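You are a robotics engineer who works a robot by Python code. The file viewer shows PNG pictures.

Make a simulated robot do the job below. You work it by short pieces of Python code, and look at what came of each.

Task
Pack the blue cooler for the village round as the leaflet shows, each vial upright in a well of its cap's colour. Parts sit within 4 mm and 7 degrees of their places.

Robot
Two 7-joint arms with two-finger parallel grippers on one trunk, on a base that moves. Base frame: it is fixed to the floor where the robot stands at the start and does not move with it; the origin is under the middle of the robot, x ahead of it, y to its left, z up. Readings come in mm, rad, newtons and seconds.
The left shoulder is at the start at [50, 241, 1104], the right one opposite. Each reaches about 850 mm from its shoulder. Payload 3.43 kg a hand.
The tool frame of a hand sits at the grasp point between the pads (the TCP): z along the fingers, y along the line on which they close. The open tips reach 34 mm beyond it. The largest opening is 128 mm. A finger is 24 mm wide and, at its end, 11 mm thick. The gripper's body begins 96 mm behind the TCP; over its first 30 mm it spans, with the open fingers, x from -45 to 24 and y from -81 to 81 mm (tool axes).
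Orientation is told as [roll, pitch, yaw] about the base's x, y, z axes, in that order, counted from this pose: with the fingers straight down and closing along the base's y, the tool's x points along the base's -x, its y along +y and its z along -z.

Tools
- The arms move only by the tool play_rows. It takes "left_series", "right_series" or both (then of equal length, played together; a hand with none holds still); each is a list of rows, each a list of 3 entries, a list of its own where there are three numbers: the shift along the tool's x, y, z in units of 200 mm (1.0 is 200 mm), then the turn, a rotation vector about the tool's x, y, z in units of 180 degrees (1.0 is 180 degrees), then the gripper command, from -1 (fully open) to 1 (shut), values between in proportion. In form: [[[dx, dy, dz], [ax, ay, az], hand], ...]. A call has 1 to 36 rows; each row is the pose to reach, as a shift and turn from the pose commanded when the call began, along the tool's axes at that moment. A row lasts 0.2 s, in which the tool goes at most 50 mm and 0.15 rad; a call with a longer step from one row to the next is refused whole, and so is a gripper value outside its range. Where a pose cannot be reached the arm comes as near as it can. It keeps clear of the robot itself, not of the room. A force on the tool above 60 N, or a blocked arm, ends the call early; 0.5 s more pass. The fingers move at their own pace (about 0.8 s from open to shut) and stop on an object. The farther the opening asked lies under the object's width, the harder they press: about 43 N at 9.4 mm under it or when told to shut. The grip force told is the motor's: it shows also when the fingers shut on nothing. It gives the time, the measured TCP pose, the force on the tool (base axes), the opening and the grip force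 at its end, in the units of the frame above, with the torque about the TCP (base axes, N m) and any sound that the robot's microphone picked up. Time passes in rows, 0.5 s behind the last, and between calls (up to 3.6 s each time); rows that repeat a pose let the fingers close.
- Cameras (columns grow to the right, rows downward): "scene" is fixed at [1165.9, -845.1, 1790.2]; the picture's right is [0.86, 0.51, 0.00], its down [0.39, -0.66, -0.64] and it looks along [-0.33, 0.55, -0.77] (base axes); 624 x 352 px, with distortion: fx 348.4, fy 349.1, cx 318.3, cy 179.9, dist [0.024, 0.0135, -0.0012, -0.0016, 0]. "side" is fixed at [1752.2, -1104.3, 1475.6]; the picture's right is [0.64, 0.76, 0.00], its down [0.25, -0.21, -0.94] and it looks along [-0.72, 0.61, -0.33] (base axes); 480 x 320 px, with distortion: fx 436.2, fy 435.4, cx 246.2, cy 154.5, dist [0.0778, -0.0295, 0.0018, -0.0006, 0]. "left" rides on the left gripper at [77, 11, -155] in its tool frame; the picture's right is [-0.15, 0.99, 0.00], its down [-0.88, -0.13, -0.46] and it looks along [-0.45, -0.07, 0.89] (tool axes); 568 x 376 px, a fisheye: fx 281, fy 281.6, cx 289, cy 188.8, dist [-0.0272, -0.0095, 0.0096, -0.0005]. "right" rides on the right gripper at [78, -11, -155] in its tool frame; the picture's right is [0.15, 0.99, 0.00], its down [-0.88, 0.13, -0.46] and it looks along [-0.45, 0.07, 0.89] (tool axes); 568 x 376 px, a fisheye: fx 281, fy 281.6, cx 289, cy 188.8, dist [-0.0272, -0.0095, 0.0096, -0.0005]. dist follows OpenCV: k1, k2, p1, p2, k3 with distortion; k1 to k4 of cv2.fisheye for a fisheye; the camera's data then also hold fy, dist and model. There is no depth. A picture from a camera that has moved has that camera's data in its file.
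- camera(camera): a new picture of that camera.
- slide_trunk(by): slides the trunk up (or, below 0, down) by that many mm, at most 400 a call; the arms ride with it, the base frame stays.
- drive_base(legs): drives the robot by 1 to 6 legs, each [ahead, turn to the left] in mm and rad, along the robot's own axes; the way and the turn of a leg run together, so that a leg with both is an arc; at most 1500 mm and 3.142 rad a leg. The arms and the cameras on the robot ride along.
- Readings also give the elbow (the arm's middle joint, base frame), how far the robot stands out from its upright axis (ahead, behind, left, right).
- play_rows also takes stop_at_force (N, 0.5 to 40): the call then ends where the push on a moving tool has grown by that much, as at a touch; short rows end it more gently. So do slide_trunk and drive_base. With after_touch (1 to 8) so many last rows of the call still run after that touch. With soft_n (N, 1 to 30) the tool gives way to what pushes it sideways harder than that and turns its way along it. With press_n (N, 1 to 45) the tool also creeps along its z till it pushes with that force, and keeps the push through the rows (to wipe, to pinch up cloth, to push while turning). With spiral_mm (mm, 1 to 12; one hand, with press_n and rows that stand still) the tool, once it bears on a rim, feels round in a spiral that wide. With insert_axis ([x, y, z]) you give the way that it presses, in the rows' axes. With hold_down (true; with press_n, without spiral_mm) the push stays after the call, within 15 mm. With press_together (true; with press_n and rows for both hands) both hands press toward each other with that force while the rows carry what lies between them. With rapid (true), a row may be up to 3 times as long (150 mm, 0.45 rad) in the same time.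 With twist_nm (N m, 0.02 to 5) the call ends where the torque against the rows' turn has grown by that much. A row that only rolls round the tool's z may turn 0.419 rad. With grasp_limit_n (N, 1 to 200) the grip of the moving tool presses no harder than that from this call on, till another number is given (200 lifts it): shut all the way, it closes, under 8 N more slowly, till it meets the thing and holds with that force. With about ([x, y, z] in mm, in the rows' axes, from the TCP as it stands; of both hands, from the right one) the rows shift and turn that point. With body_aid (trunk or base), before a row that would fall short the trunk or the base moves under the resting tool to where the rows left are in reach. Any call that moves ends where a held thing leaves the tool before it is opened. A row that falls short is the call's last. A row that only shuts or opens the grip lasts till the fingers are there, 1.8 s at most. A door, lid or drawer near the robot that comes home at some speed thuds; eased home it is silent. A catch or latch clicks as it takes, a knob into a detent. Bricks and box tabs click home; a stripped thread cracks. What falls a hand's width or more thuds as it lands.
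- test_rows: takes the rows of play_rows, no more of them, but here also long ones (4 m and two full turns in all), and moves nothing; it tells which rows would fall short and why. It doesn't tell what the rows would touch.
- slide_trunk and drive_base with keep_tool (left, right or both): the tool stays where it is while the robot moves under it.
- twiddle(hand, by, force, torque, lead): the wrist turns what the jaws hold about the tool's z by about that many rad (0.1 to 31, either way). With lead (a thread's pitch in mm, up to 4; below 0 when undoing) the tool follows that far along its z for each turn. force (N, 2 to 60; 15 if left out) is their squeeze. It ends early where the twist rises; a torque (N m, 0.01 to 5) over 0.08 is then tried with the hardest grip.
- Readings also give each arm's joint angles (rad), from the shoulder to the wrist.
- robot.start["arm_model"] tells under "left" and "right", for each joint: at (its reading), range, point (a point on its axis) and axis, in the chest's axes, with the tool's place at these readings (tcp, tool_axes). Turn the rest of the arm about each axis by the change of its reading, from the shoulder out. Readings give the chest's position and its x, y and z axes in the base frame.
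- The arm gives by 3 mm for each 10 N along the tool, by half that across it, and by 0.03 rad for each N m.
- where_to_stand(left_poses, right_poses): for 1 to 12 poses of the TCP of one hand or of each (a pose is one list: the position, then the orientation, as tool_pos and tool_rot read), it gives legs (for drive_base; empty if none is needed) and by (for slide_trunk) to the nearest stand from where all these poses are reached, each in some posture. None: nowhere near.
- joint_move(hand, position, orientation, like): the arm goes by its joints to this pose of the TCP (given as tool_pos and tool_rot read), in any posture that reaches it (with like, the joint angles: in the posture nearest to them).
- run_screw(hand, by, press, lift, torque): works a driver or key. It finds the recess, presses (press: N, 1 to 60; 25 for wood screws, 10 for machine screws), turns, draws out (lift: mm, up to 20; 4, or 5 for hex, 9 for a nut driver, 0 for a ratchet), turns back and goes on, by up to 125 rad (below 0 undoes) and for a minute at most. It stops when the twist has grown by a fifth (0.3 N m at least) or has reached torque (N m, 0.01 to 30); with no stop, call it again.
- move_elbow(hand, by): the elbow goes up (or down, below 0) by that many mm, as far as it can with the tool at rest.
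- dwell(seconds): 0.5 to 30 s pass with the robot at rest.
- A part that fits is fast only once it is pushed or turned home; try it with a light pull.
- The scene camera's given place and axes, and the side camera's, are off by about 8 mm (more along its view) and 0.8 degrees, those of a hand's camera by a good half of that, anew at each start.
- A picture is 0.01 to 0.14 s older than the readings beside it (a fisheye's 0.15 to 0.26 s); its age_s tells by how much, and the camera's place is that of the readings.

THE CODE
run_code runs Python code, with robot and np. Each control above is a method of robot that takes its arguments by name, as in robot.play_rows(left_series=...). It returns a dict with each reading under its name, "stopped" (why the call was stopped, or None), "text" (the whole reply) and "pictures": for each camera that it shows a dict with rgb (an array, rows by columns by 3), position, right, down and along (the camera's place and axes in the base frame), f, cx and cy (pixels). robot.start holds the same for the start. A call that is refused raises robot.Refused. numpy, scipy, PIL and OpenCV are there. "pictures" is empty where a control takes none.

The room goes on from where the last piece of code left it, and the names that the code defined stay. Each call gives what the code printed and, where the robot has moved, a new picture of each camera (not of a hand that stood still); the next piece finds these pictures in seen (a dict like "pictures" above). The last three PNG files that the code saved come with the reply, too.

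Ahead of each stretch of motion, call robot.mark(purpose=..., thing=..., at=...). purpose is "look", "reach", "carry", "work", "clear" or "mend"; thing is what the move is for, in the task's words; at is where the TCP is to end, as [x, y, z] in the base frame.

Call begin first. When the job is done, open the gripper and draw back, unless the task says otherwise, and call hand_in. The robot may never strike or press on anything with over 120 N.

Request:
begin()

```text
The code runs in /workdir/runs/start0.
time: 0.0
left_tool_pos: [331.4, 170.0, 1185.8]
left_tool_rot: [-0.002, -0.002, 0.002]
left_contact_force: [-0.5, 0.6, -0.5]
left_moment: [-0.02, -0.03, 0.0]
left_grip_width: 127.7
left_grasp_force: 0.0
left_joint angles: [2.332, 0.668, -1.459, 1.709, 2.306, -2.011, 1.25]
left_elbow: [234.1, 417.1, 1282.1]
right_tool_pos: [331.2, -169.8, 1102.4]
right_tool_rot: [0.001, 0.0, -0.002]
right_contact_force: [0.5, 0.3, 0.2]
right_moment: [0.01, -0.05, -0.01]
right_grip_width: 127.9
right_grasp_force: 0.0
right_joint angles: [1.946, 0.719, -1.185, 1.96, -1.021, 2.011, -1.717]
right_elbow: [275.8, -431.2, 1202.0]
trunk travel left (down, up): [-275.0, 126.0]
robot x, y, heading: [-0.8, 0.7, 0.003]
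stands out: [377.0, 280.0, 481.0, 499.0]
chest position: [0.3, -0.2, 1103.4]
chest axes: [[1.0, 0.0, 0.0], [0.0, 1.0, 0.0], [0.0, 0.0, 1.0]]
at 0 s; pictures: scene, right, left, side
```

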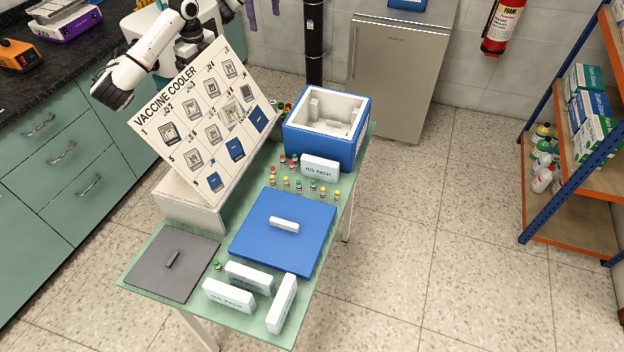

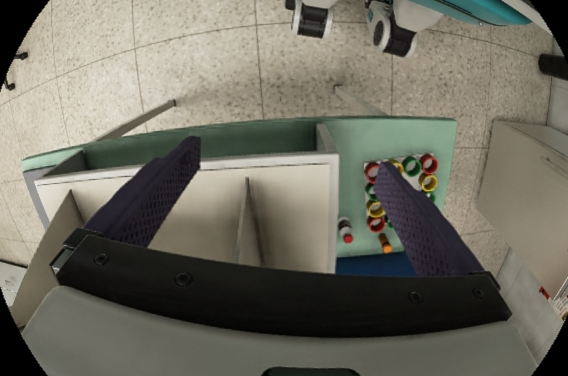

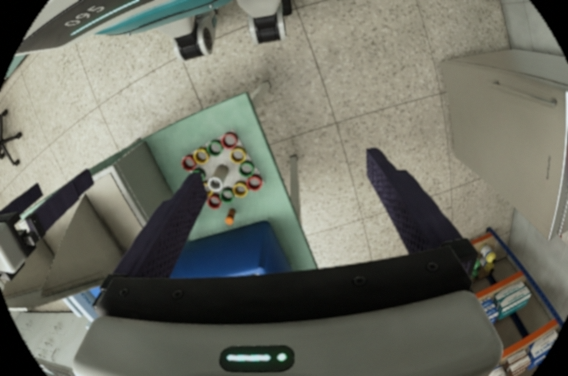

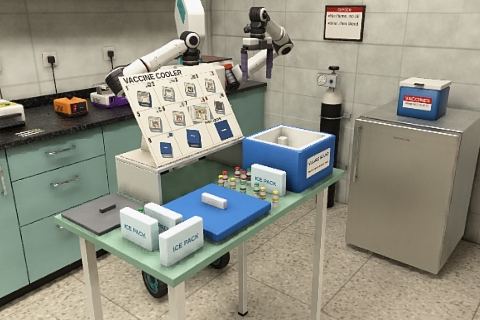

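```python
import cv2, numpy as np
from PIL import Image
print(robot.start.keys())
P=robot.start['pictures']
for k,v in P.items():
    print(k,{a:(b if a!='rgb' else b.shape) for a,b in v.items()})
def crop(img,x0,y0,x1,y1,s,name):
    c=img[y0:y1,x0:x1]
    c=cv2.resize(c,None,fx=s,fy=s,interpolation=cv2.INTER_CUBIC)
    Image.fromarray(c).save(name)
crop(P['scene']['rgb'],115,25,295,215,6,'a.png')
crop(P['scene']['rgb'],110,70,390,352,4,'b.png')
crop(P['side']['rgb'],100,50,260,180,7,'c.png')
print(robot.start['arm_model'])
```

```text
dict_keys(['stopped', 'text', 'time', 'left_tool_pos', 'left_tool_rot', 'left_contact_force', 'left_moment', 'left_grip_width', 'left_grasp_force', 'left_joint angles', 'left_elbow', 'right_tool_pos', 'right_tool_rot', 'right_contact_force', 'right_moment', 'right_grip_width', 'right_grasp_force', 'right_joint angles', 'right_elbow', 'trunk travel left (down, up)', 'robot x, y, heading', 'stands out', 'chest position', 'chest axes', 'pictures', 'arm_model'])
scene {'position': array([1165.9, -845.1, 1790.2]), 'right': array([0.8612, 0.5083, 0.    ]), 'down': array([ 0.3892, -0.6593, -0.6433]), 'along': array([-0.327 ,  0.554 , -0.7656]), 'f': 348.4, 'cx': 318.3, 'cy': 179.9, 'fy': 349.1, 'dist': array([ 0.024 ,  0.0135, -0.0012, -0.0016,  0.    ]), 'model': 'radial', 'age_s': 0.107, 'rgb': (352, 624, 3)}
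right {'position': array([ 254.5, -182.5, 1256.1]), 'right': array([-0.1467,  0.9892,  0.0013]), 'down': array([0.8802, 0.1299, 0.4565]), 'along': array([ 0.4514,  0.0681, -0.8897]), 'f': 281.0, 'cx': 289.0, 'cy': 188.8, 'fy': 281.6, 'dist': array([-0.0272, -0.0095,  0.0096, -0.0005]), 'model': 'fisheye', 'age_s': 0.177, 'rgb': (376, 568, 3)}
left {'position': array([ 256.1,  181.6, 1340. ]), 'right': array([ 0.1429,  0.9898, -0.0014]), 'down': array([ 0.8813, -0.1266,  0.4554]), 'along': array([ 0.4505, -0.0663, -0.8903]), 'f': 281.0, 'cx': 289.0, 'cy': 188.8, 'fy': 281.6, 'dist': array([-0.0272, -0.0095,  0.0096, -0.0005]), 'model': 'fisheye', 'age_s': 0.195, 'rgb': (376, 568, 3)}
side {'position': array([ 1752.2, -1104.3,  1475.6]), 'right': array([0.6442, 0.7648, 0.    ]), 'down': array([ 0.2516, -0.212 , -0.9443]), 'along': array([-0.7222,  0.6084, -0.329 ]), 'f': 436.2, 'cx': 246.2, 'cy': 154.5, 'fy': 435.4, 'dist': array([ 0.0778, -0.0295,  0.0018, -0.0006,  0.    ]), 'model': 'radial', 'age_s': 0.09, 'rgb': (320, 480, 3)}
{'left': {'at': [2.33176, 0.66776, -1.4584, 1.70833, 2.30471, -2.0101, 1.24983], 'range': [[-1.15192, 2.96706], [-0.40143, 2.56563], [-2.56563, 2.56563], [0.03491, 2.51327], [-2.86234, 2.86234], [-2.00713, 2.00713], [-3.00197, 3.00197]], 'point': [[50.0, 176.7, 0.0], [50.0, 241.1, 0.0], [102.9, 298.7, 50.4], [233.6, 417.5, 178.0], [273.4, 345.3, 231.1], [332.0, 170.3, 318.1], [332.0, 170.2, 263.1]], 'axis': [[0.0, -1.0, 0.0], [-0.6897, 0.0, 0.7241], [-0.5686, -0.6192, -0.5415], [0.7356, -0.088, -0.6717], [-0.2869, 0.8577, -0.4266], [-0.9484, -0.3171, 0.0002], [-0.0003, 0.0014, 1.0]], 'slides': [False, False, False, False, False, False, False], 'tcp': [332.0, 170.0, 82.1], 'tool_axes': [[-1.0, -0.0016, -0.0003], [-0.0016, 1.0, -0.0014], [0.0003,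 -0.0014, -1.0]]}, 'right': {'at': [1.94569, 0.71942, -1.18508, 1.96035, -1.02137, 2.00992, -1.71775], 'range': [[-1.15192, 2.96706], [-0.40143, 2.56563], [-2.56563, 2.56563], [0.03491, 2.51327], [-2.86234, 2.86234], [-2.00713, 2.00713], [-3.00197, 3.00197]], 'point': [[50.0, -176.8, 0.0], [50.0, -241.2, 0.0], [115.1, -302.4, 25.6], [275.6, -431.5, 96.8], [304.5, -352.5, 147.2], [331.5, -169.9, 234.1], [331.6, -169.9, 179.1]], 'axis': [[0.0, -1.0, 0.0], [0.3661, 0.0, -0.9306], [0.6999, -0.659, 0.2754], [-0.5699, -0.2829, 0.7715], [0.1325, 0.8949, 0.4261], [-0.9892, 0.1465, -0.0002], [0.0003, 0.0009, -1.0]], 'slides': [False, False, False, False, False, False, False], 'tcp': [331.6, -169.7, -1.9], 'tool_axes': [[-1.0, 0.0, -0.0003], [0.0, 1.0, 0.0009], [0.0003, 0.0009, -1.0]]}}
at 0 s; pictures: a.png, b.png, c.png
```

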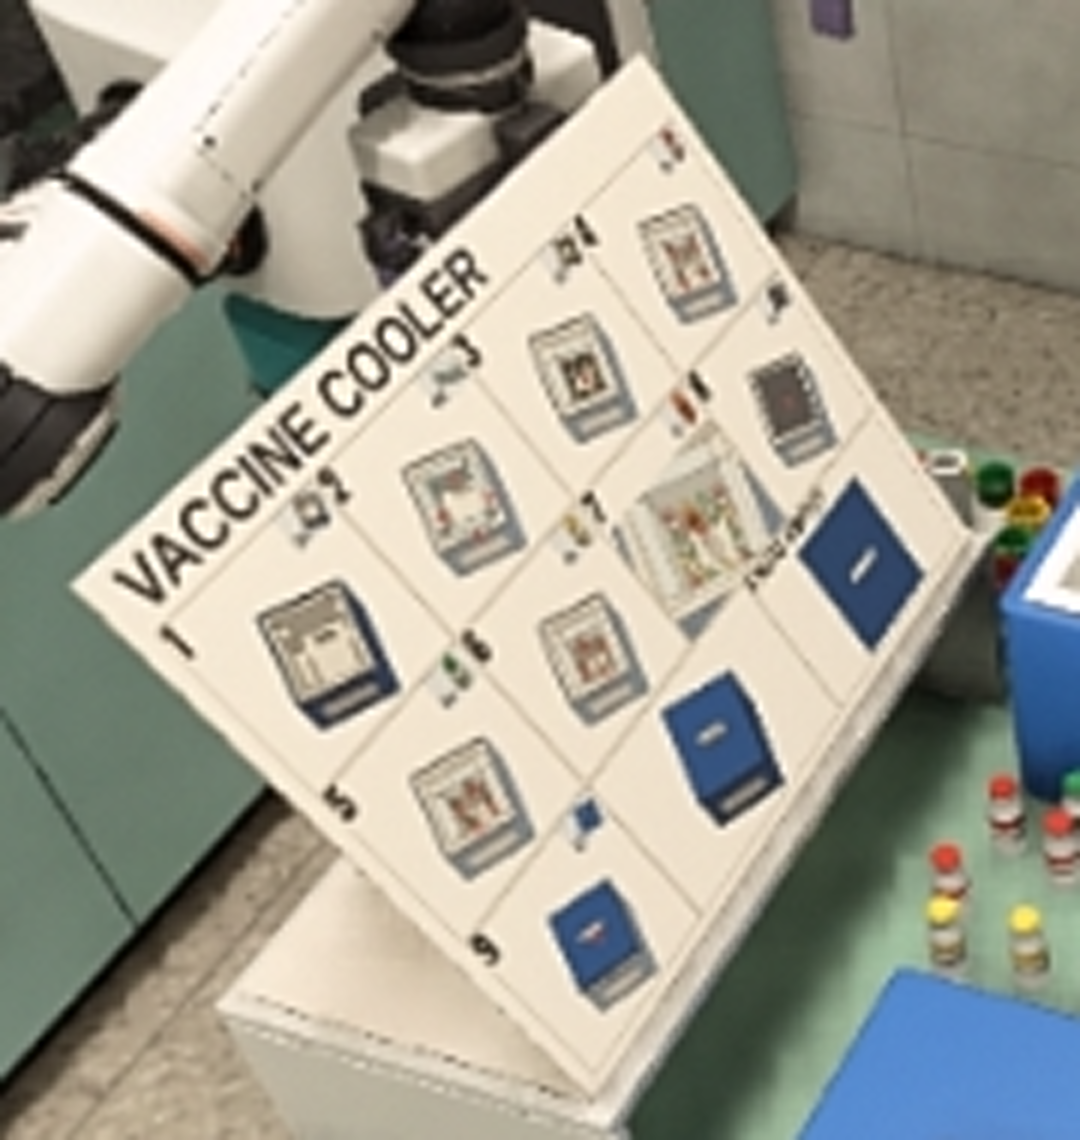

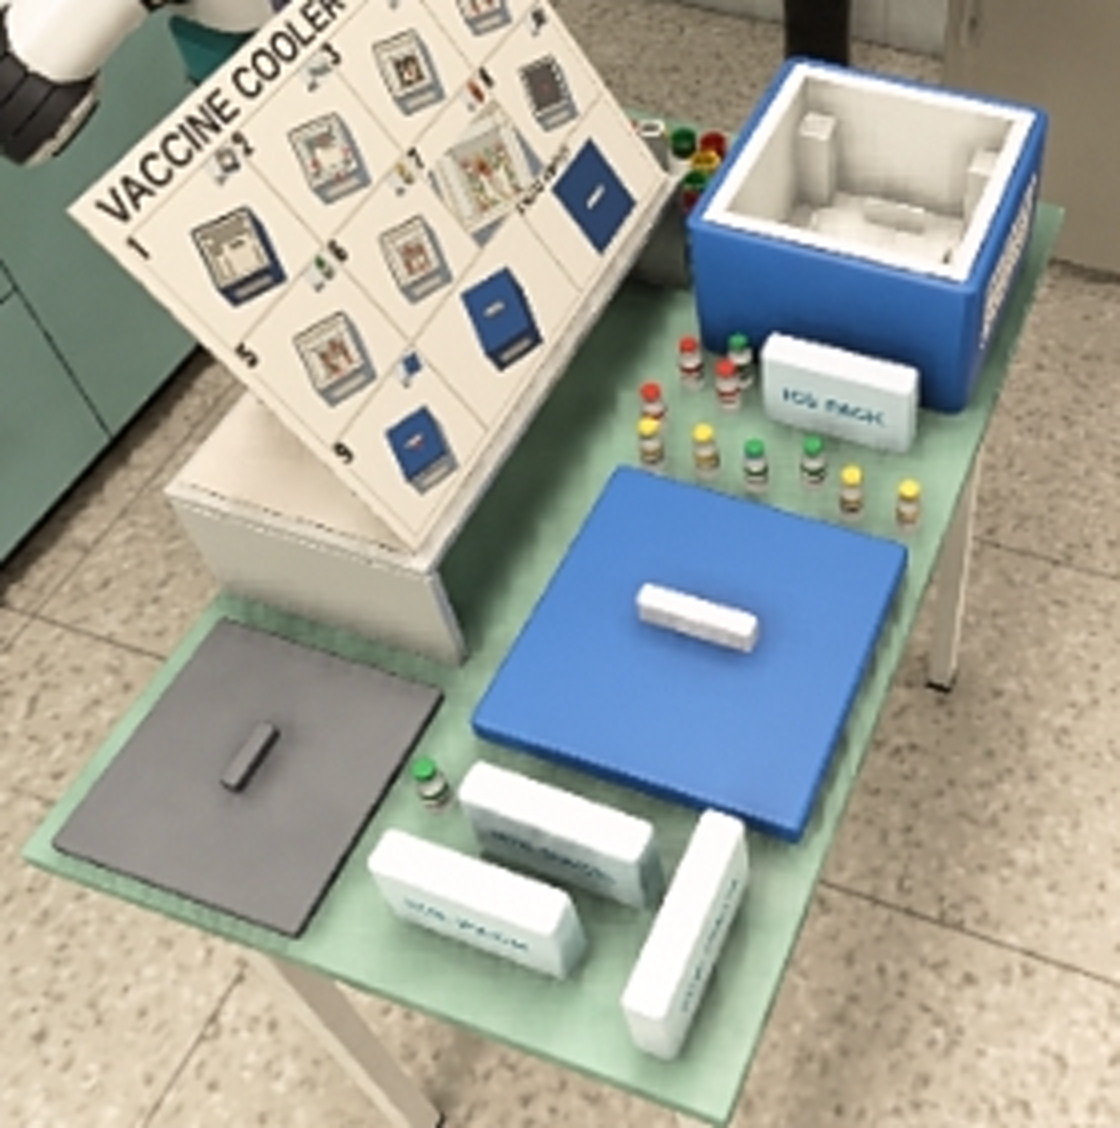

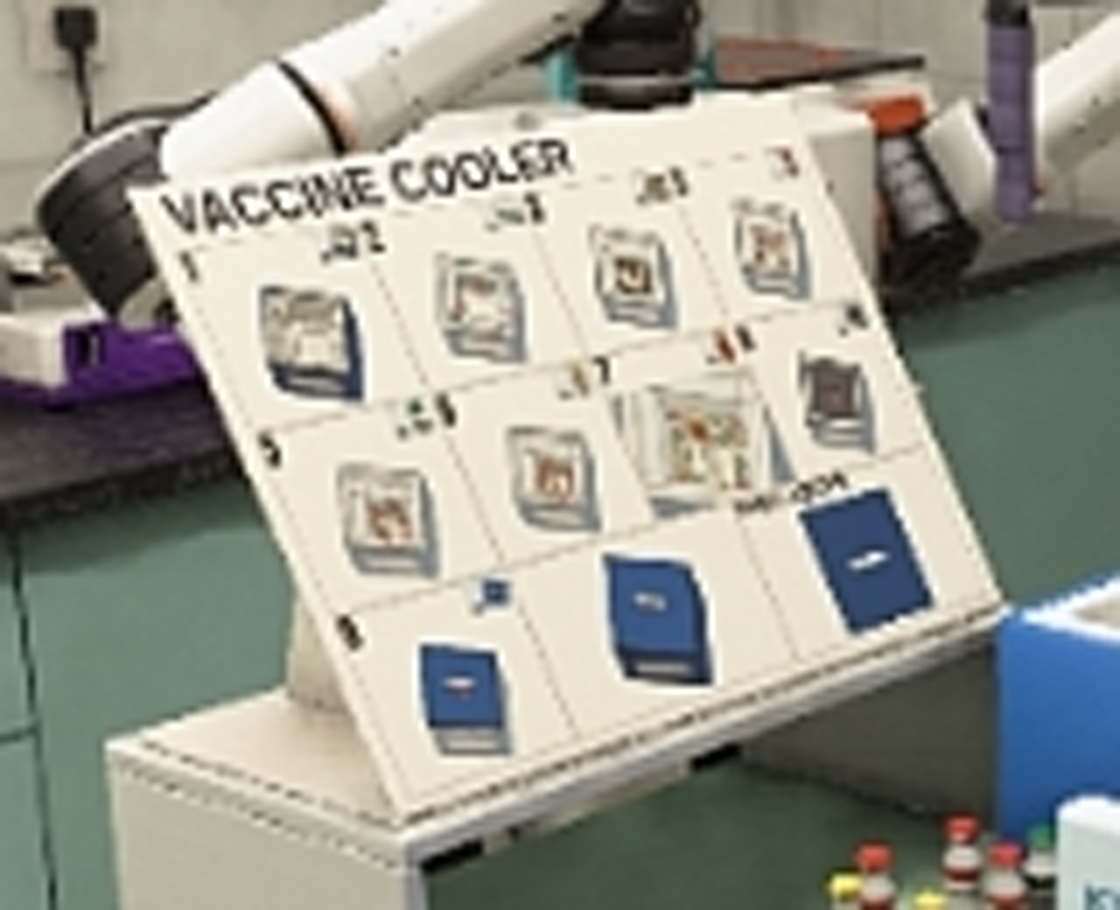

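```python
def ray(cam,u,v):
    K=np.array([[cam['f'],0,cam['cx']],[0,cam['fy'],cam['cy']],[0,0,1.]])
    p=np.array([[[u,v]]],float)
    if cam['model']=='fisheye':
        xd=(u-cam['cx'])/cam['f']; yd=(v-cam['cy'])/cam['fy']; rd=np.hypot(xd,yd)
        k=cam['dist']; th=rd
        for _ in range(30):
            f=th*(1+k[0]*th**2+k[1]*th**4+k[2]*th**6+k[3]*th**8)-rd
            df=1+3*k[0]*th**2+5*k[1]*th**4+7*k[2]*th**6+9*k[3]*th**8
            th-=f/df
        s=np.sin(th)/rd if rd>1e-9 else 1
        d=np.array([xd*s,yd*s,np.cos(th)])
    else:
        q=cv2.undistortPoints(p,K,np.array(cam['dist'],float))[0,0]
        d=np.array([q[0],q[1],1.])
    w=d[0]*cam['right']+d[1]*cam['down']+d[2]*cam['along']
    return np.array(cam['position'],float),w/np.linalg.norm(w)
def proj(cam,X):
    X=np.atleast_2d(np.array(X,float))-cam['position']
    x=X@cam['right'];y=X@cam['down'];z=X@cam['along']
    k=cam['dist']
    if cam['model']=='fisheye':
        r=np.hypot(x,y)+1e-12;th=np.arctan2(r,z)
        td=th*(1+k[0]*th**2+k[1]*th**4+k[2]*th**6+k[3]*th**8)
        xd=x/r*td;yd=y/r*td
    else:
        x=x/z;y=y/z;r2=x*x+y*y
        f=1+k[0]*r2+k[1]*r2**2+k[4]*r2**3
        xd=x*f+2*k[2]*x*y+k[3]*(r2+2*x*x);yd=y*f+k[2]*(r2+2*y*y)+2*k[3]*x*y
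    return np.stack([xd*cam['f']+cam['cx'],yd*cam['fy']+cam['cy']],-1)
def onz(cam,u,v,z):
    o,d=ray(cam,u,v);return o+d*(z-o[2])/d[2]
def tri(*obs):
    A=np.zeros((3,3));b=np.zeros(3);R=[]
    for c,u,v in obs:
        o,d=ray(c,u,v);M=np.eye(3)-np.outer(d,d);A+=M;b+=M@o;R.append((o,M))
    X=np.linalg.solve(A,b)
    return X.round(1),[round(float(np.linalg.norm(M@(X-o))),1) for o,M in R]
def avgcam(name,n=8):
    ims=[]
    for i in range(n):
        r=robot.camera(camera=name);c=r['pictures'][name];ims.append(c['rgb'].astype(float))
    c=dict(c);c['rgb']=np.clip(np.mean(ims,0),0,255).astype(np.uint8);return c
from PIL import ImageDraw
def zoom(cam,x0,y0,x1,y1,s,name,step=10,pts=None):
    img=cam['rgb'] if isinstance(cam,dict) else cam
    c=cv2.resize(img[y0:y1,x0:x1],None,fx=s,fy=s,interpolation=cv2.INTER_CUBIC)
    im=Image.fromarray(c);d=ImageDraw.Draw(im)
    if step:
        for x in range((x0//step+1)*step,x1,step):
            X=(x-x0+.5)*s;d.line([X,0,X,8],fill=(255,0,0));d.text((X-8,9),str(x),fill=(255,0,0))
        for y in range((y0//step+1)*step,y1,step):
            Y=(y-y0+.5)*s;d.line([0,Y,8,Y],fill=(255,0,0));d.text((10,Y-5),str(y),fill=(255,0,0))
    if pts is not None:
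        for p in pts:
            X=(p[0]-x0+.5)*s;Y=(p[1]-y0+.5)*s;d.ellipse([X-2,Y-2,X+2,Y+2],outline=(255,0,255))
    im.save(name)
S0=avgcam('scene',12);D0=avgcam('side',12)
zoom(S0,250,75,390,215,8,'a.png')
zoom(D0,195,110,345,230,8,'b.png')
zoom(D0,50,170,290,290,5,'c.png')
```

```text
at 0 s; pictures: a.png, b.png, c.png
```

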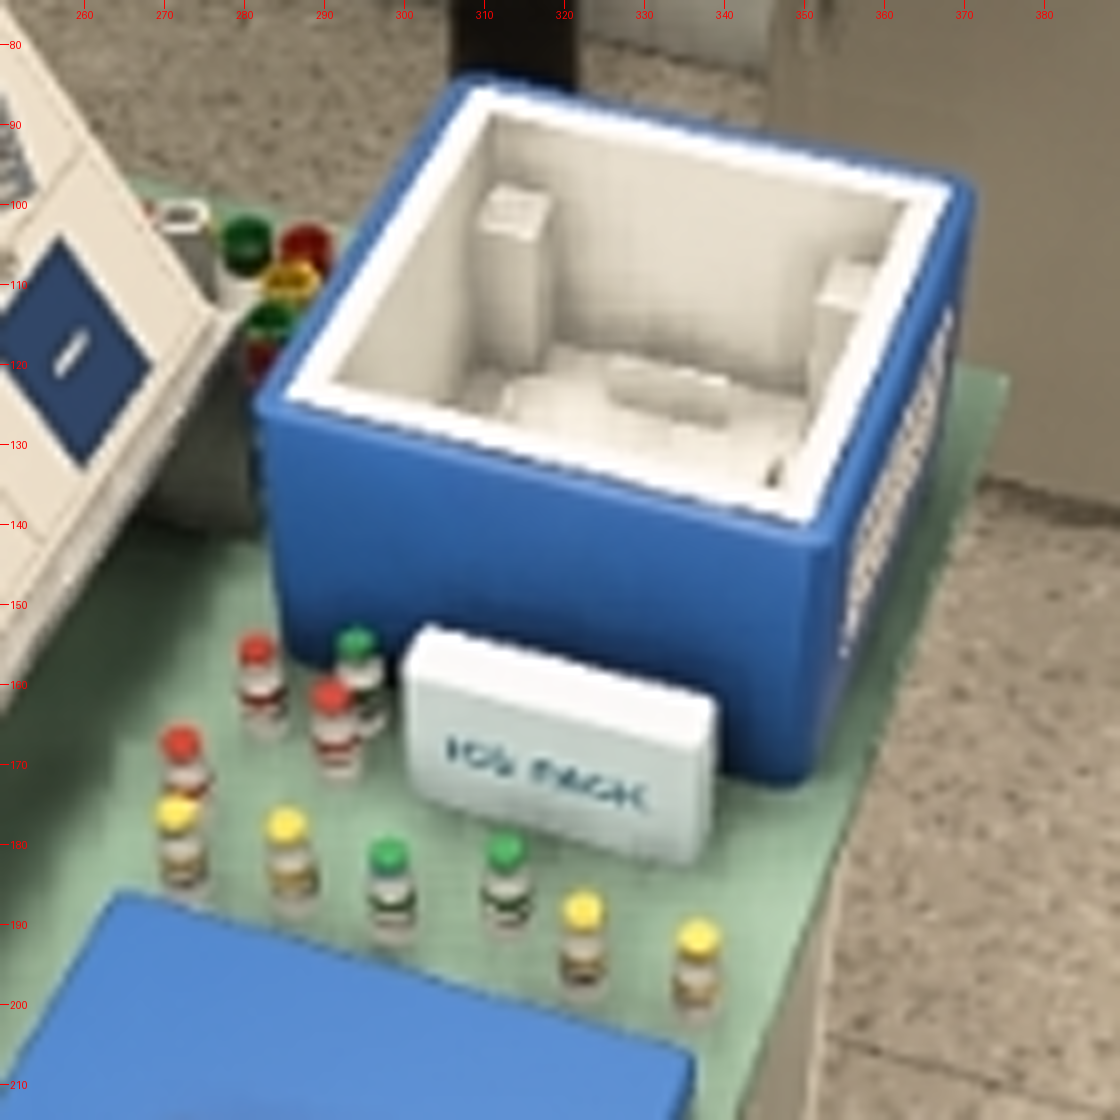

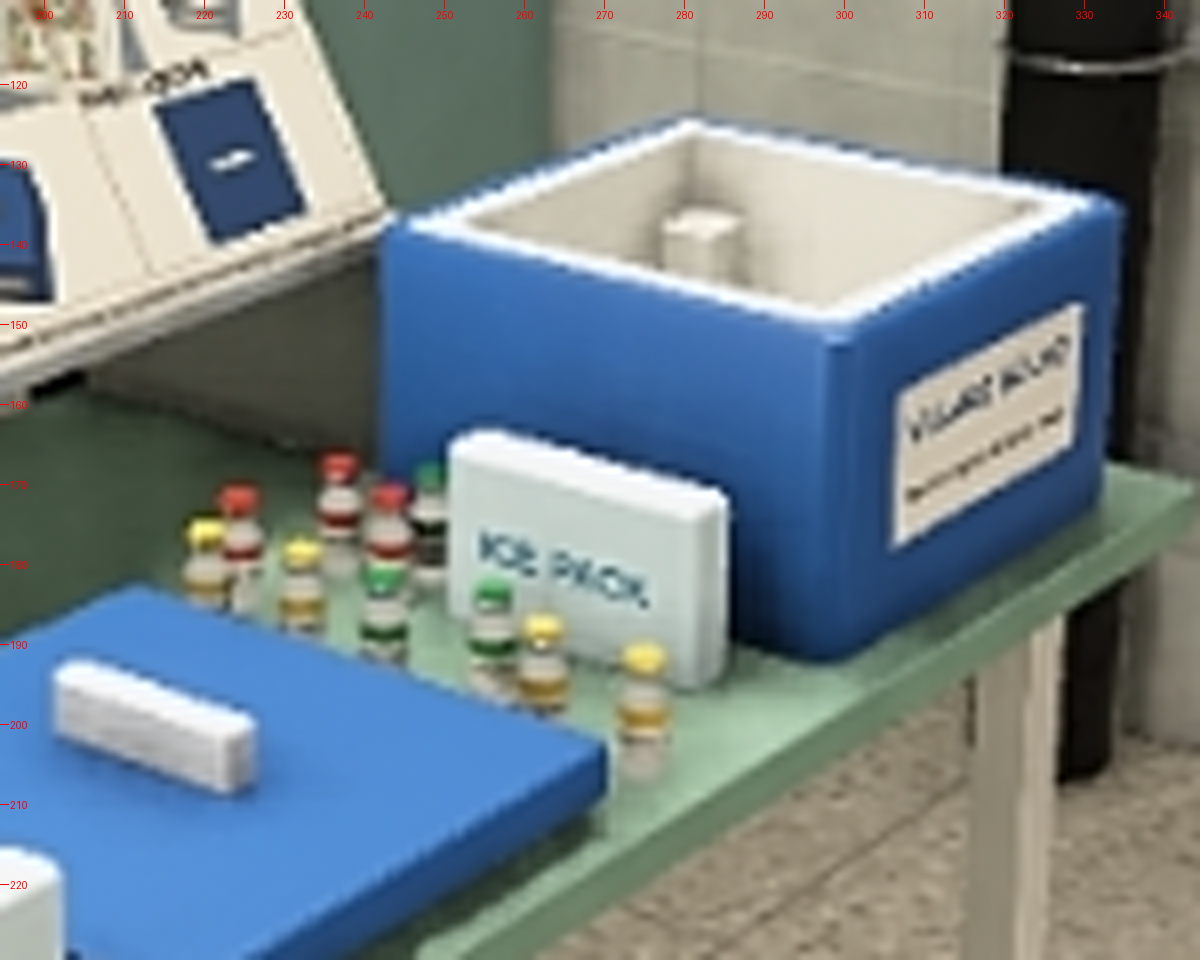

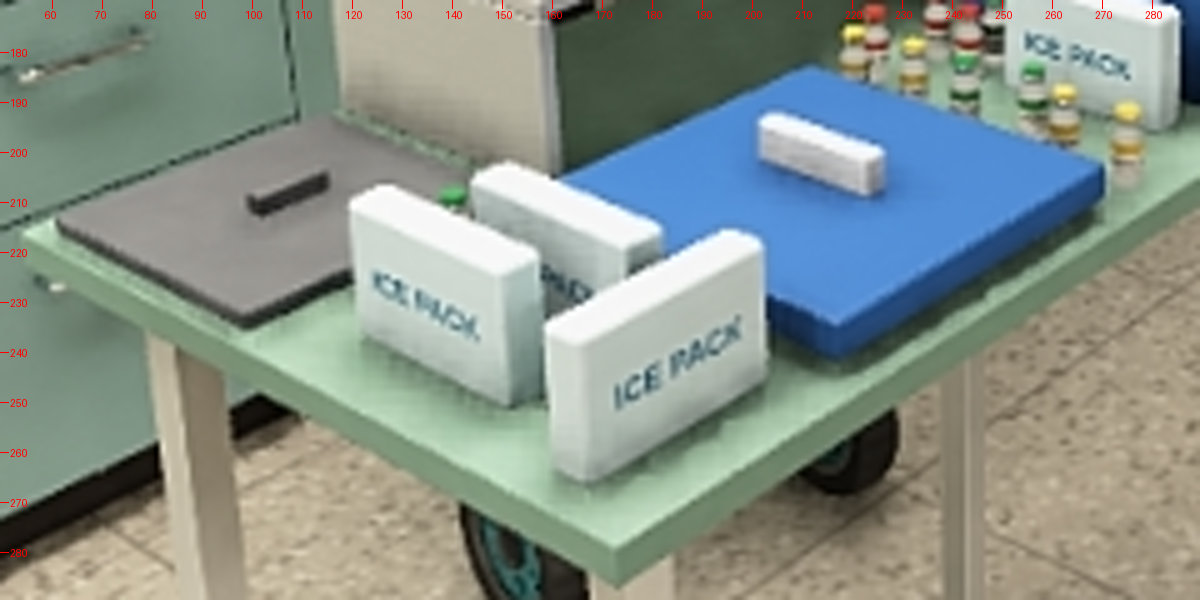

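```python
def T(n,a,b):
    X,e=tri((S0,a[0]-.5,a[1]-.5),(D0,b[0]-.5,b[1]-.5));print(n,X,e);return X
T('tab1',(116,284),(54.4,217.2));T('tab2',(291.2,350.5),(173.4,279.6));T('tab3',(375.7,122),(344.4,170.6))
T('c1',(309,85.7),(281.6,125));T('c2',(369.1,98.4),(332.1,135.4));T('c3',(351,140.2),(298.7,150.2));T('c4',(285.9,124.7),(246,138.1))
T('lTL',(126.7,122.5),(117.9,76.7));T('lTR',(222,33.8),(212.9,63.6));T('lBR',(279,113.8),(243.6,136.4));T('lBL',(214.2,207.5),(156.4,167.9))
def A(x,y):return (250+x/8,75+y/8)
def B(x,y):return (195+x/8,110+y/8)
T('r1',A(256,648),B(339,462));T('r2',A(330,693),B(390,491));T('r3',A(181,741),B(239,494));T('g1',A(355,640),B(432,472))
T('y1',A(176,810),B(205,527));T('y2',A(286,823),B(302,547));T('g2',A(389,854),B(384,572));T('g3',A(505,848),B(493,589));T('y3',A(583,909),B(543,624));T('y4',A(698,935),B(644,655))
T('lid far-right',A(694,1054),B(607,742));T('lid far-left',A(120,890),B(138,585))
zoom(S0,110,185,350,352,5,'a.png')
zoom(P['right'],320,100,470,290,6,'b.png')
zoom(P['left'],150,90,300,280,6,'c.png')
```

```text
tab1 [ 483.5 -779.3  869.5] [0.8, 0.8]
tab2 [ 991.1 -680.8  876.5] [0.7, 0.7]
tab3 [815.5 176.5 880.7] [8.5, 8.5]
c1 [ 574.9   74.7 1025.6] [6.6, 6.6]
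c2 [ 799.3  110.7 1029. ] [9.1, 9.1]
c3 [ 842.1 -109.5 1029.8] [7.4, 7.4]
c4 [ 622.4 -148.  1026. ] [6.4, 6.4]
lTL [ 476.7 -538.5 1261.4] [1.9, 1.9]
lTR [ 394.2 -120.1 1260.8] [5.5, 5.5]
lBR [ 558.  -101.8 1009.8] [9.6, 9.6]
lBL [ 628.5 -510.2 1002.2] [4.4, 4.4]
r1 [ 631.3 -196.5  927.3] [5.4, 5.4]
r2 [ 673.3 -202.3  927.5] [5.2, 5.2]
r3 [ 635.5 -256.2  928. ] [4.5, 4.5]
g1 [ 664.4 -170.3  926. ] [5.7, 5.7]
y1 [ 655.  -288.3  927.2] [5.2, 5.2]
y2 [ 697.3 -270.4  926.5] [4.7, 4.7]
g2 [ 743.  -264.1  928.3] [4.7, 4.7]
g3 [ 780.2 -236.8  925.8] [5.5, 5.5]
y3 [ 824.3 -249.8  928.8] [5.3, 5.3]
y4 [ 869.2 -237.7  927.5] [5.6, 5.6]
lid far-right [ 890.  -276.8  910. ] [5.1, 5.1]
lid far-left [ 648.9 -320.5  907.1] [3.9, 3.9]
at 0 s; pictures: a.png, b.png, c.png
```

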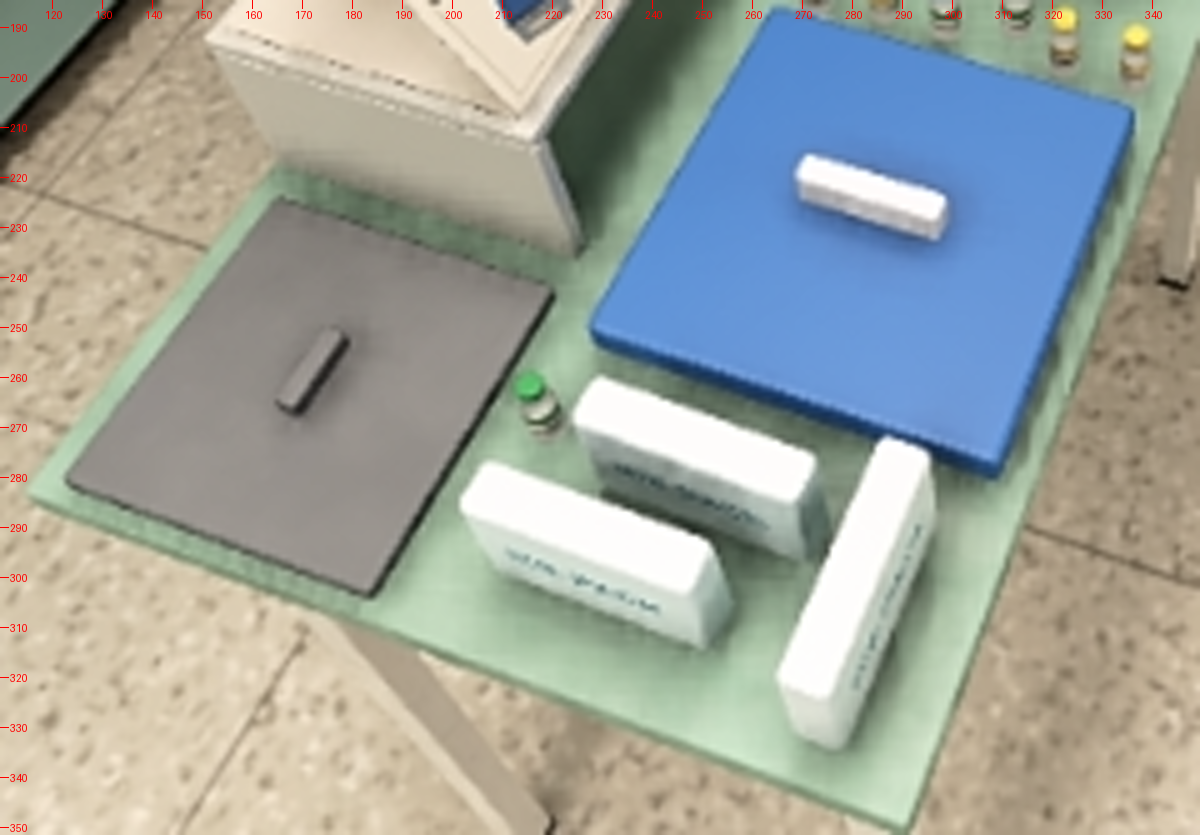

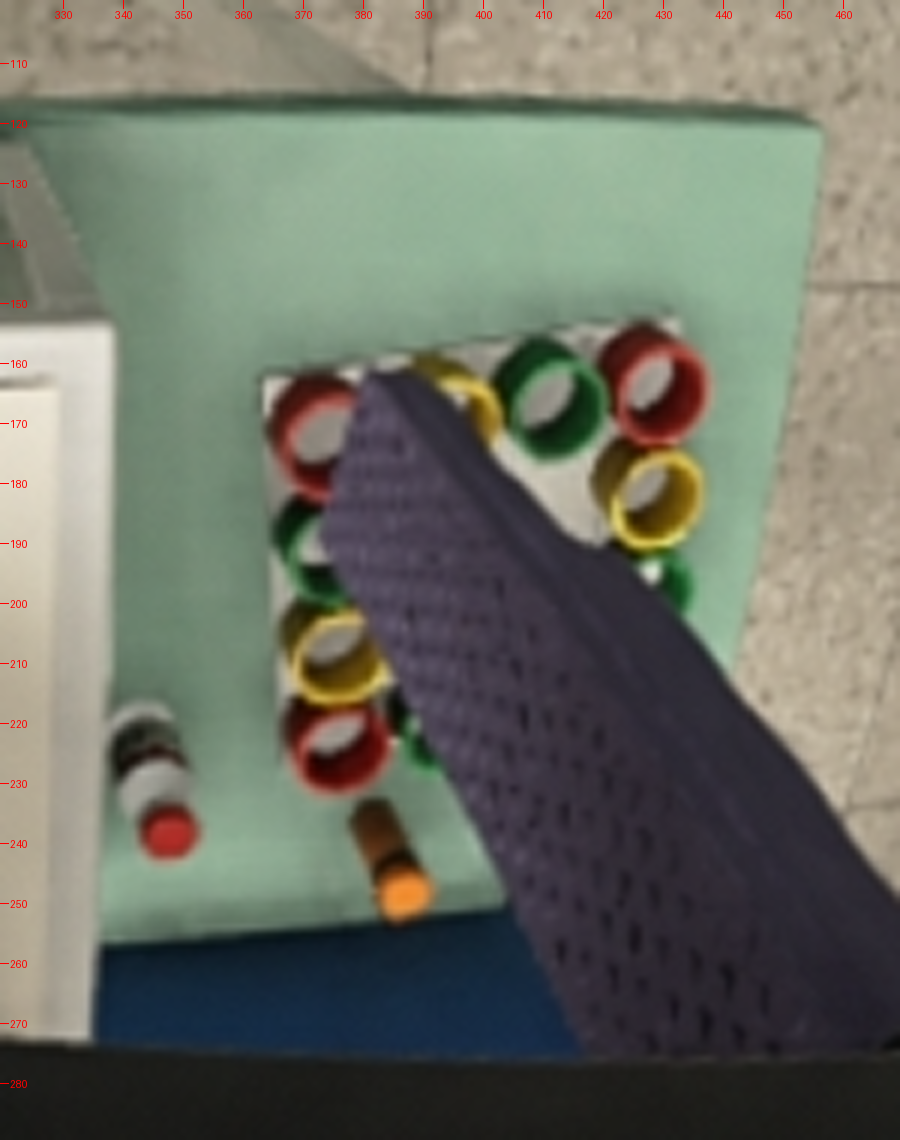

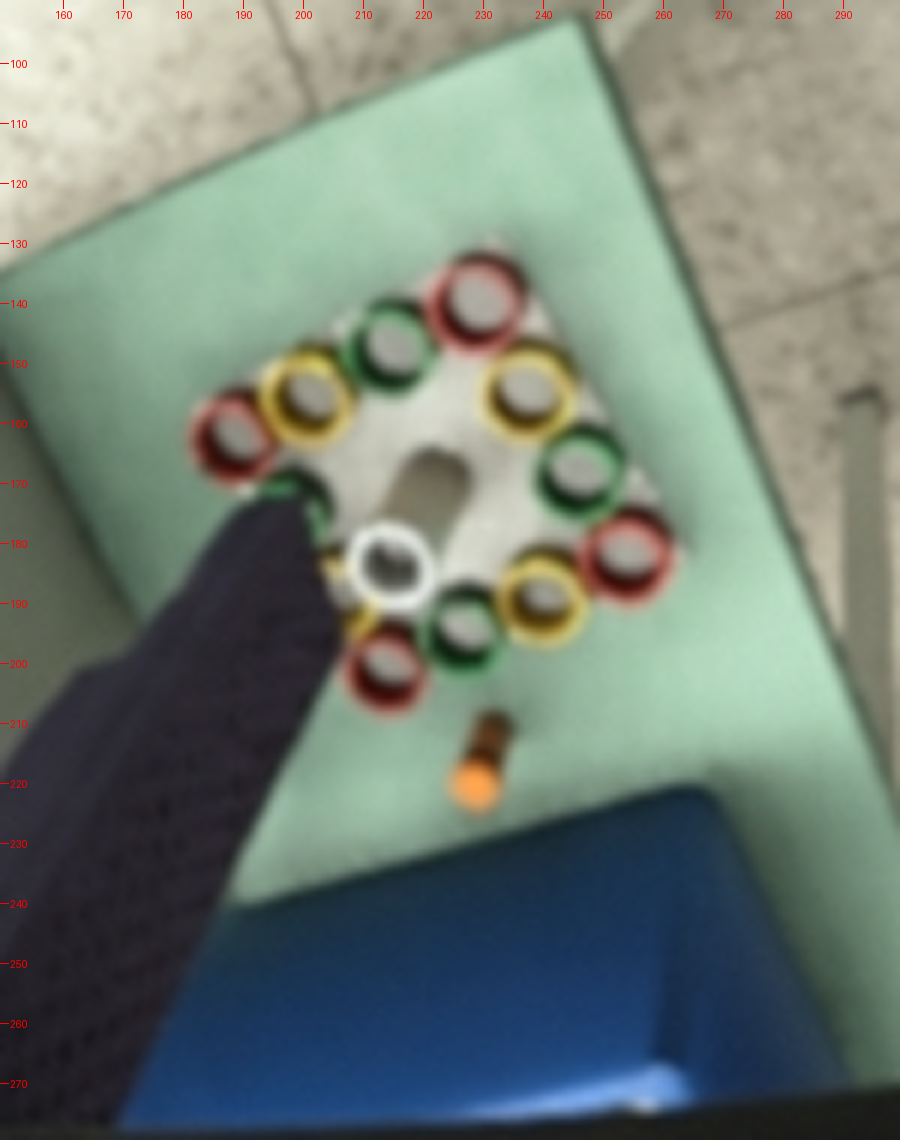

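```python
for n,p in dict(fridgeR=(420,143),fridgeL=(372,135),shelf=(522,241),shelf2=(610,265),counter1=(0,335),counter2=(70,262),counter3=(150,172),wall1=(470,108),wall2=(520,122),wall3=(270,72),legA=(345,241),legB=(218,350),bl=(0,351),br=(623,351),bm=(450,351),rm=(623,290)).items():
    print(n,onz(S0,*p,0).round())
for n,p in dict(fridgeR=(437,274),fridgeL=(347,244),fridgeB=(479,232),cyl=(330,207),counter=(0,298),br=(479,319),bl=(0,319),bm=(240,319),wheel=(155,297),wheel2=(218,267)).items():
    print('side',n,onz(D0,*p,0).round())
R0=P['right'];L0=P['left']
for n,p in dict(t1=(22,160),t2=(456,120)).items(): print(n,onz(R0,*p,875).round())
print(onz(L0,246,92,875).round())
print('rack',tri((R0,428.5,164.5),(L0,228.5,140)),tri((R0,376.5,224.5),(L0,214,201)))
print('orange',tri((R0,386.7,248.3),(L0,229,220.3)))
print('red',onz(R0,347.5,238,925))
# top view mosaics
def topview(cam,z,x0,x1,y0,y1,res):
    xs=np.arange(x1,x0,-res);ys=np.arange(y1,y0,-res)
    XX,YY=np.meshgrid(xs,ys,indexing='ij')
    Pn=np.stack([XX,YY,np.full_like(XX,z,dtype=float)],-1).reshape(-1,3).astype(float)
    uv=proj(cam,Pn).astype(np.float32)
    bad=((Pn-cam['position'])@cam['along'])<(1 if cam['model']!='fisheye' else -1e9)
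    uv[bad]=-100
    uv=uv.reshape(XX.shape+(2,))
    return cv2.remap(cam['rgb'],uv[...,0],uv[...,1],cv2.INTER_CUBIC)
def tv(cam,z,x0,x1,y0,y1,res,name,step=100,pts=None):
    im=Image.fromarray(topview(cam,z,x0,x1,y0,y1,res));d=ImageDraw.Draw(im)
    for x in range(int(x0//step+1)*step,int(x1),step):
        Y=(x1-x)/res;d.line([0,Y,10,Y],fill=(255,0,0));d.text((12,Y-5),str(x),fill=(255,0,0))
    for y in range(int(y0//step+1)*step,int(y1),step):
        X=(y1-y)/res;d.line([X,0,X,10],fill=(255,0,0));d.text((X-8,12),str(y),fill=(255,0,0))
    if pts is not None:
        for p in pts:
            X=(y1-p[1])/res;Y=(x1-p[0])/res;d.ellipse([X-2,Y-2,X+2,Y+2],outline=(255,0,255))
    im.save(name)
tv(S0,0,-1200,2800,-2000,2000,4,'a.png',200)
tv(R0,0,-1200,2800,-2500,2000,4,'b.png',200)
tv(L0,0,-1200,2800,-2000,2000,4,'c.png',200)
```

```text
fridgeR [ 866. 1135.    0.]
fridgeL [ 526. 1034.    0.]
shelf [1657.  653.    0.]
shelf2 [2087.  738.    0.]
counter1 [ -410. -1148.     0.]
counter2 [-476. -755.    0.]
counter3 [-617.  -70.    0.]
wall1 [1072. 1722.    0.]
wall2 [1448. 1742.    0.]
wall3 [-617. 1321.    0.]
legA [773. 128.   0.]
legB [ 527. -695.    0.]
bl [ -338. -1186.     0.]
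br [2151.  277.    0.]
bm [1474. -141.    0.]
rm [2148.  612.   -0.]
side fridgeR [ 796. 1123.    0.]
side fridgeL [272. 991.   0.]
side fridgeB [ 730. 1803.    0.]
side cyl [-145. 1329.    0.]
side counter [-575. -821.    0.]
side br [1108.  923.    0.]
side bl [-398. -859.    0.]
side bm [372.  19.   0.]
side wheel [ -49. -215.    0.]
side wheel2 [-53. 200.   0.]
t1 [ 463. -746.  875.]
t2 [289.  89. 875.]
[304. 102. 875.]
rack (array([374.7,  58.1, 881.8]), [4.7, 4.7]) (array([491.4,   1.3, 881.9]), [1.8, 1.8])
orange (array([525.7,  27. , 901.4]), [2.2, 2.2])
red [491.52783097 -58.2371     925.        ]
at 0 s; pictures: a.png, b.png, c.png
```

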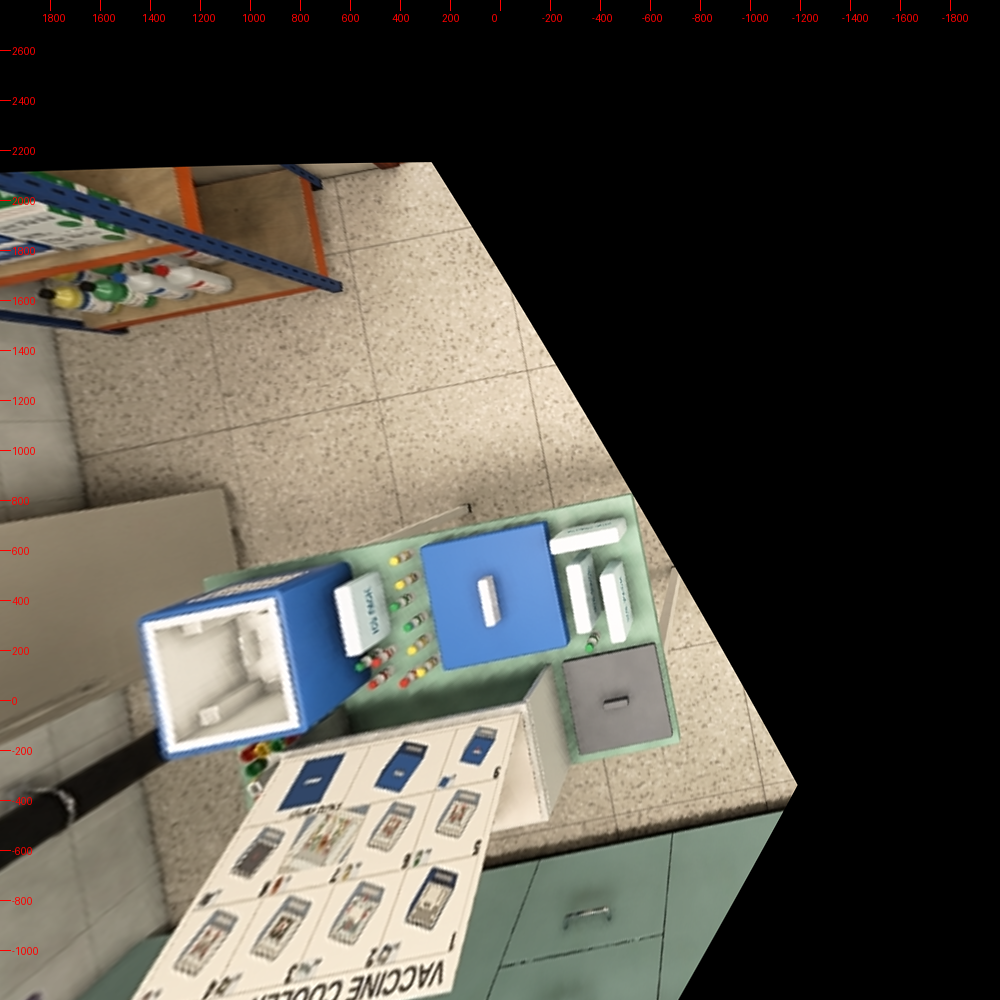

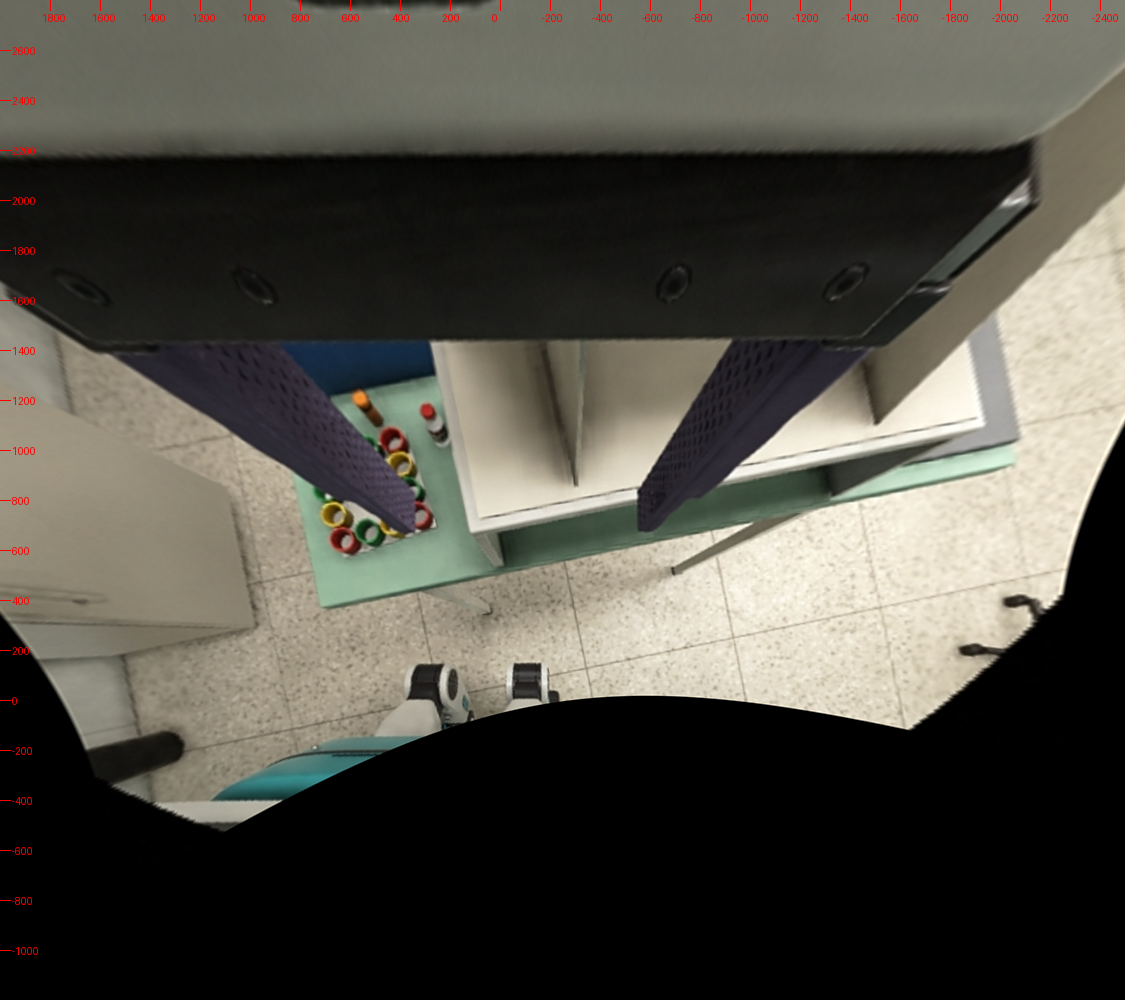

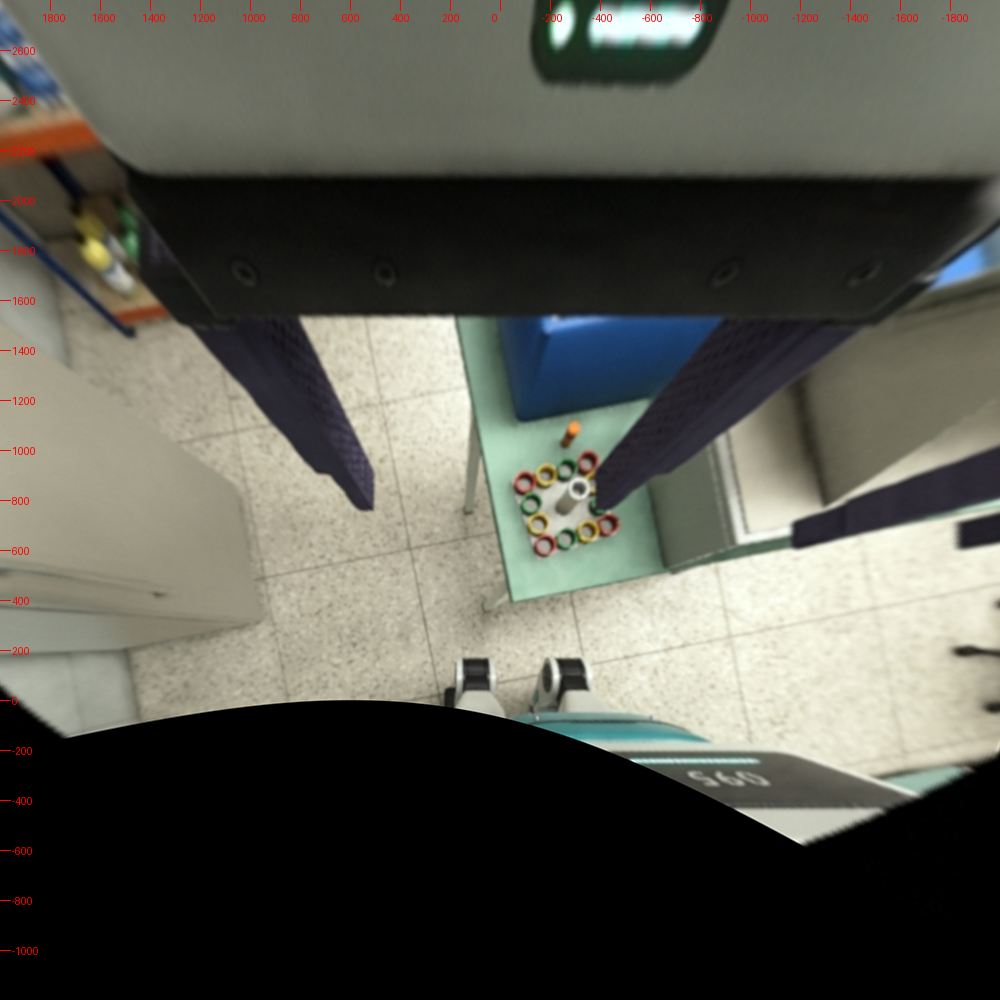

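```python
from scipy.spatial.transform import Rotation as Rot, Slerp
from scipy.optimize import least_squares
AM=robot.start['arm_model']
RD=np.diag([-1.,1,-1])
def rpy2R(r): return Rot.from_euler('xyz',r).as_matrix()@RD
def R2rpy(R): return Rot.from_matrix(R@RD).as_euler('xyz')
def fk(h,q,full=False):
    m=AM[h];R=np.eye(3);t=np.zeros(3);pts=[];axs=[]
    for i in range(7):
        p=np.array(m['point'][i]);a=np.array(m['axis'][i]);a=a/np.linalg.norm(a)
        pts.append(R@p+t);axs.append(R@a)
        Ri=Rot.from_rotvec(a*(q[i]-m['at'][i])).as_matrix()
        t=t+R@(p-Ri@p);R=R@Ri
    P_=R@np.array(m['tcp'])+t;Rt=R@np.array(m['tool_axes']).T
    return (P_,Rt,np.array(pts),np.array(axs)) if full else (P_,Rt)
def ik(h,p,R,q0,it=60):
    lo,hi=np.array(AM[h]['range']).T;q=np.array(q0,float)
    for k in range(it):
        P_,Rt,pts,axs=fk(h,q,True)
        e=np.r_[(p-P_)/200,Rot.from_matrix(R@Rt.T).as_rotvec()]
        if np.linalg.norm(e)<1e-3:break
        J=np.vstack([np.cross(axs,P_-pts).T/200,axs.T])
        w=np.ones(7)
        for _ in range(3):
            Jw=J*w;dq=w*(Jw.T@np.linalg.solve(Jw@Jw.T+1e-3*np.eye(6),e))
            b=((q>=hi-1e-6)&(dq>0))|((q<=lo+1e-6)&(dq<0))
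            if not b.any():break
            w[b]=0
        n=np.abs(dq).max()
        if n>.3:dq*=.3/n
        q=np.clip(q+dq,lo,hi)
    return q,np.linalg.norm(e[:3])*200,np.linalg.norm(e[3:])
TH=np.radians(11.0)
U=np.array([np.cos(TH),np.sin(TH),0]);V=np.array([-np.sin(TH),np.cos(TH),0]);Z=np.array([0,0,1.])
def W(u,v,z): return u*U+v*V+z*Z
def UV(p): p=np.array(p,float);return np.stack([p@U,p@V,p@Z],-1).round(1)
def tvuv(cam,z,u0,u1,v0,v1,res,name=None,step=50,pts=None):
    # as seen from the table's front: v to the right, u downward
    us=np.arange(u0,u1,res);vs=np.arange(v0,v1,res)
    UU,VV=np.meshgrid(us,vs,indexing='ij')
    Pn=(UU[...,None]*U+VV[...,None]*V+z*Z).reshape(-1,3)
    uv=proj(cam,Pn).astype(np.float32).reshape(UU.shape+(2,))
    a=cv2.remap(cam['rgb'],uv[...,0],uv[...,1],cv2.INTER_CUBIC)
    if name is None:return a
    im=Image.fromarray(a);d=ImageDraw.Draw(im)
    for x in range(int(u0//step+1)*step,int(u1),step):
        Y=(x-u0)/res;d.line([0,Y,10,Y],fill=(255,0,0));d.text((12,Y-5),str(x),fill=(255,0,0))
    for y in range(int(v0//step+1)*step,int(v1),step):
        X=(y-v0)/res;d.line([X,0,X,10],fill=(255,0,0));d.text((X-8,12),str(y),fill=(255,0,0))
    if pts is not None:
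        for p in pts:
            X=(p[1]-v0)/res;Y=(p[0]-u0)/res;d.ellipse([X-2,Y-2,X+2,Y+2],outline=(255,0,255))
    im.save(name)
tvuv(S0,875,250,900,-900,100,0.8,'a.png')
tvuv(S0,965,250,900,-900,100,0.8,'b.png')
print(fk('right',robot.start['right_joint angles']))
print('knees',tri((R0,396,35),(L0,267,25)),tri((R0,312,20),(L0,193,42)))
print(UV([[394,-120,1260],[476,-538,1261],[558,-102,1010],[628,-510,1002]]))
# leaflet rectified
def rect(cam,TL,TR,BL,w,h):
    a,b=np.meshgrid(np.linspace(-.03,1.03,w),np.linspace(-.03,1.03,h))
    Pn=(TL+a[...,None]*(TR-TL)+b[...,None]*(BL-TL)).reshape(-1,3)
    uv=proj(cam,Pn).astype(np.float32).reshape(h,w,2)
    return cv2.remap(cam['rgb'],uv[...,0],uv[...,1],cv2.INTER_CUBIC)
LTL=np.array([476.7,-538.5,1261.4]);LTR=np.array([394.2,-120.1,1260.8]);LBL=np.array([632,-510,1004.])
Image.fromarray(rect(S0,LTL,LTR,LBL,1260,900)).save('c.png')
```

```text
(array([ 331.51660301, -169.81987845,   -1.75832335]), array([[-9.99999941e-01,  4.49709989e-04,  7.43580191e-05],
       [ 4.49438515e-04,  1.00000030e+00, -1.76629697e-05],
       [-7.43659199e-05, -1.76295277e-05, -1.00000045e+00]]))
knees (array([128.5, 125.9, 415.5]), [10.7, 10.7]) (array([ 134.3, -131.1,  393.2]), [4.3, 4.3])
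[[ 363.9 -193.  1260. ]
 [ 364.6 -618.9 1261. ]
 [ 528.3 -206.6 1010. ]
 [ 519.1 -620.5 1002. ]]
at 0 s; pictures: a.png, b.png, c.png
```

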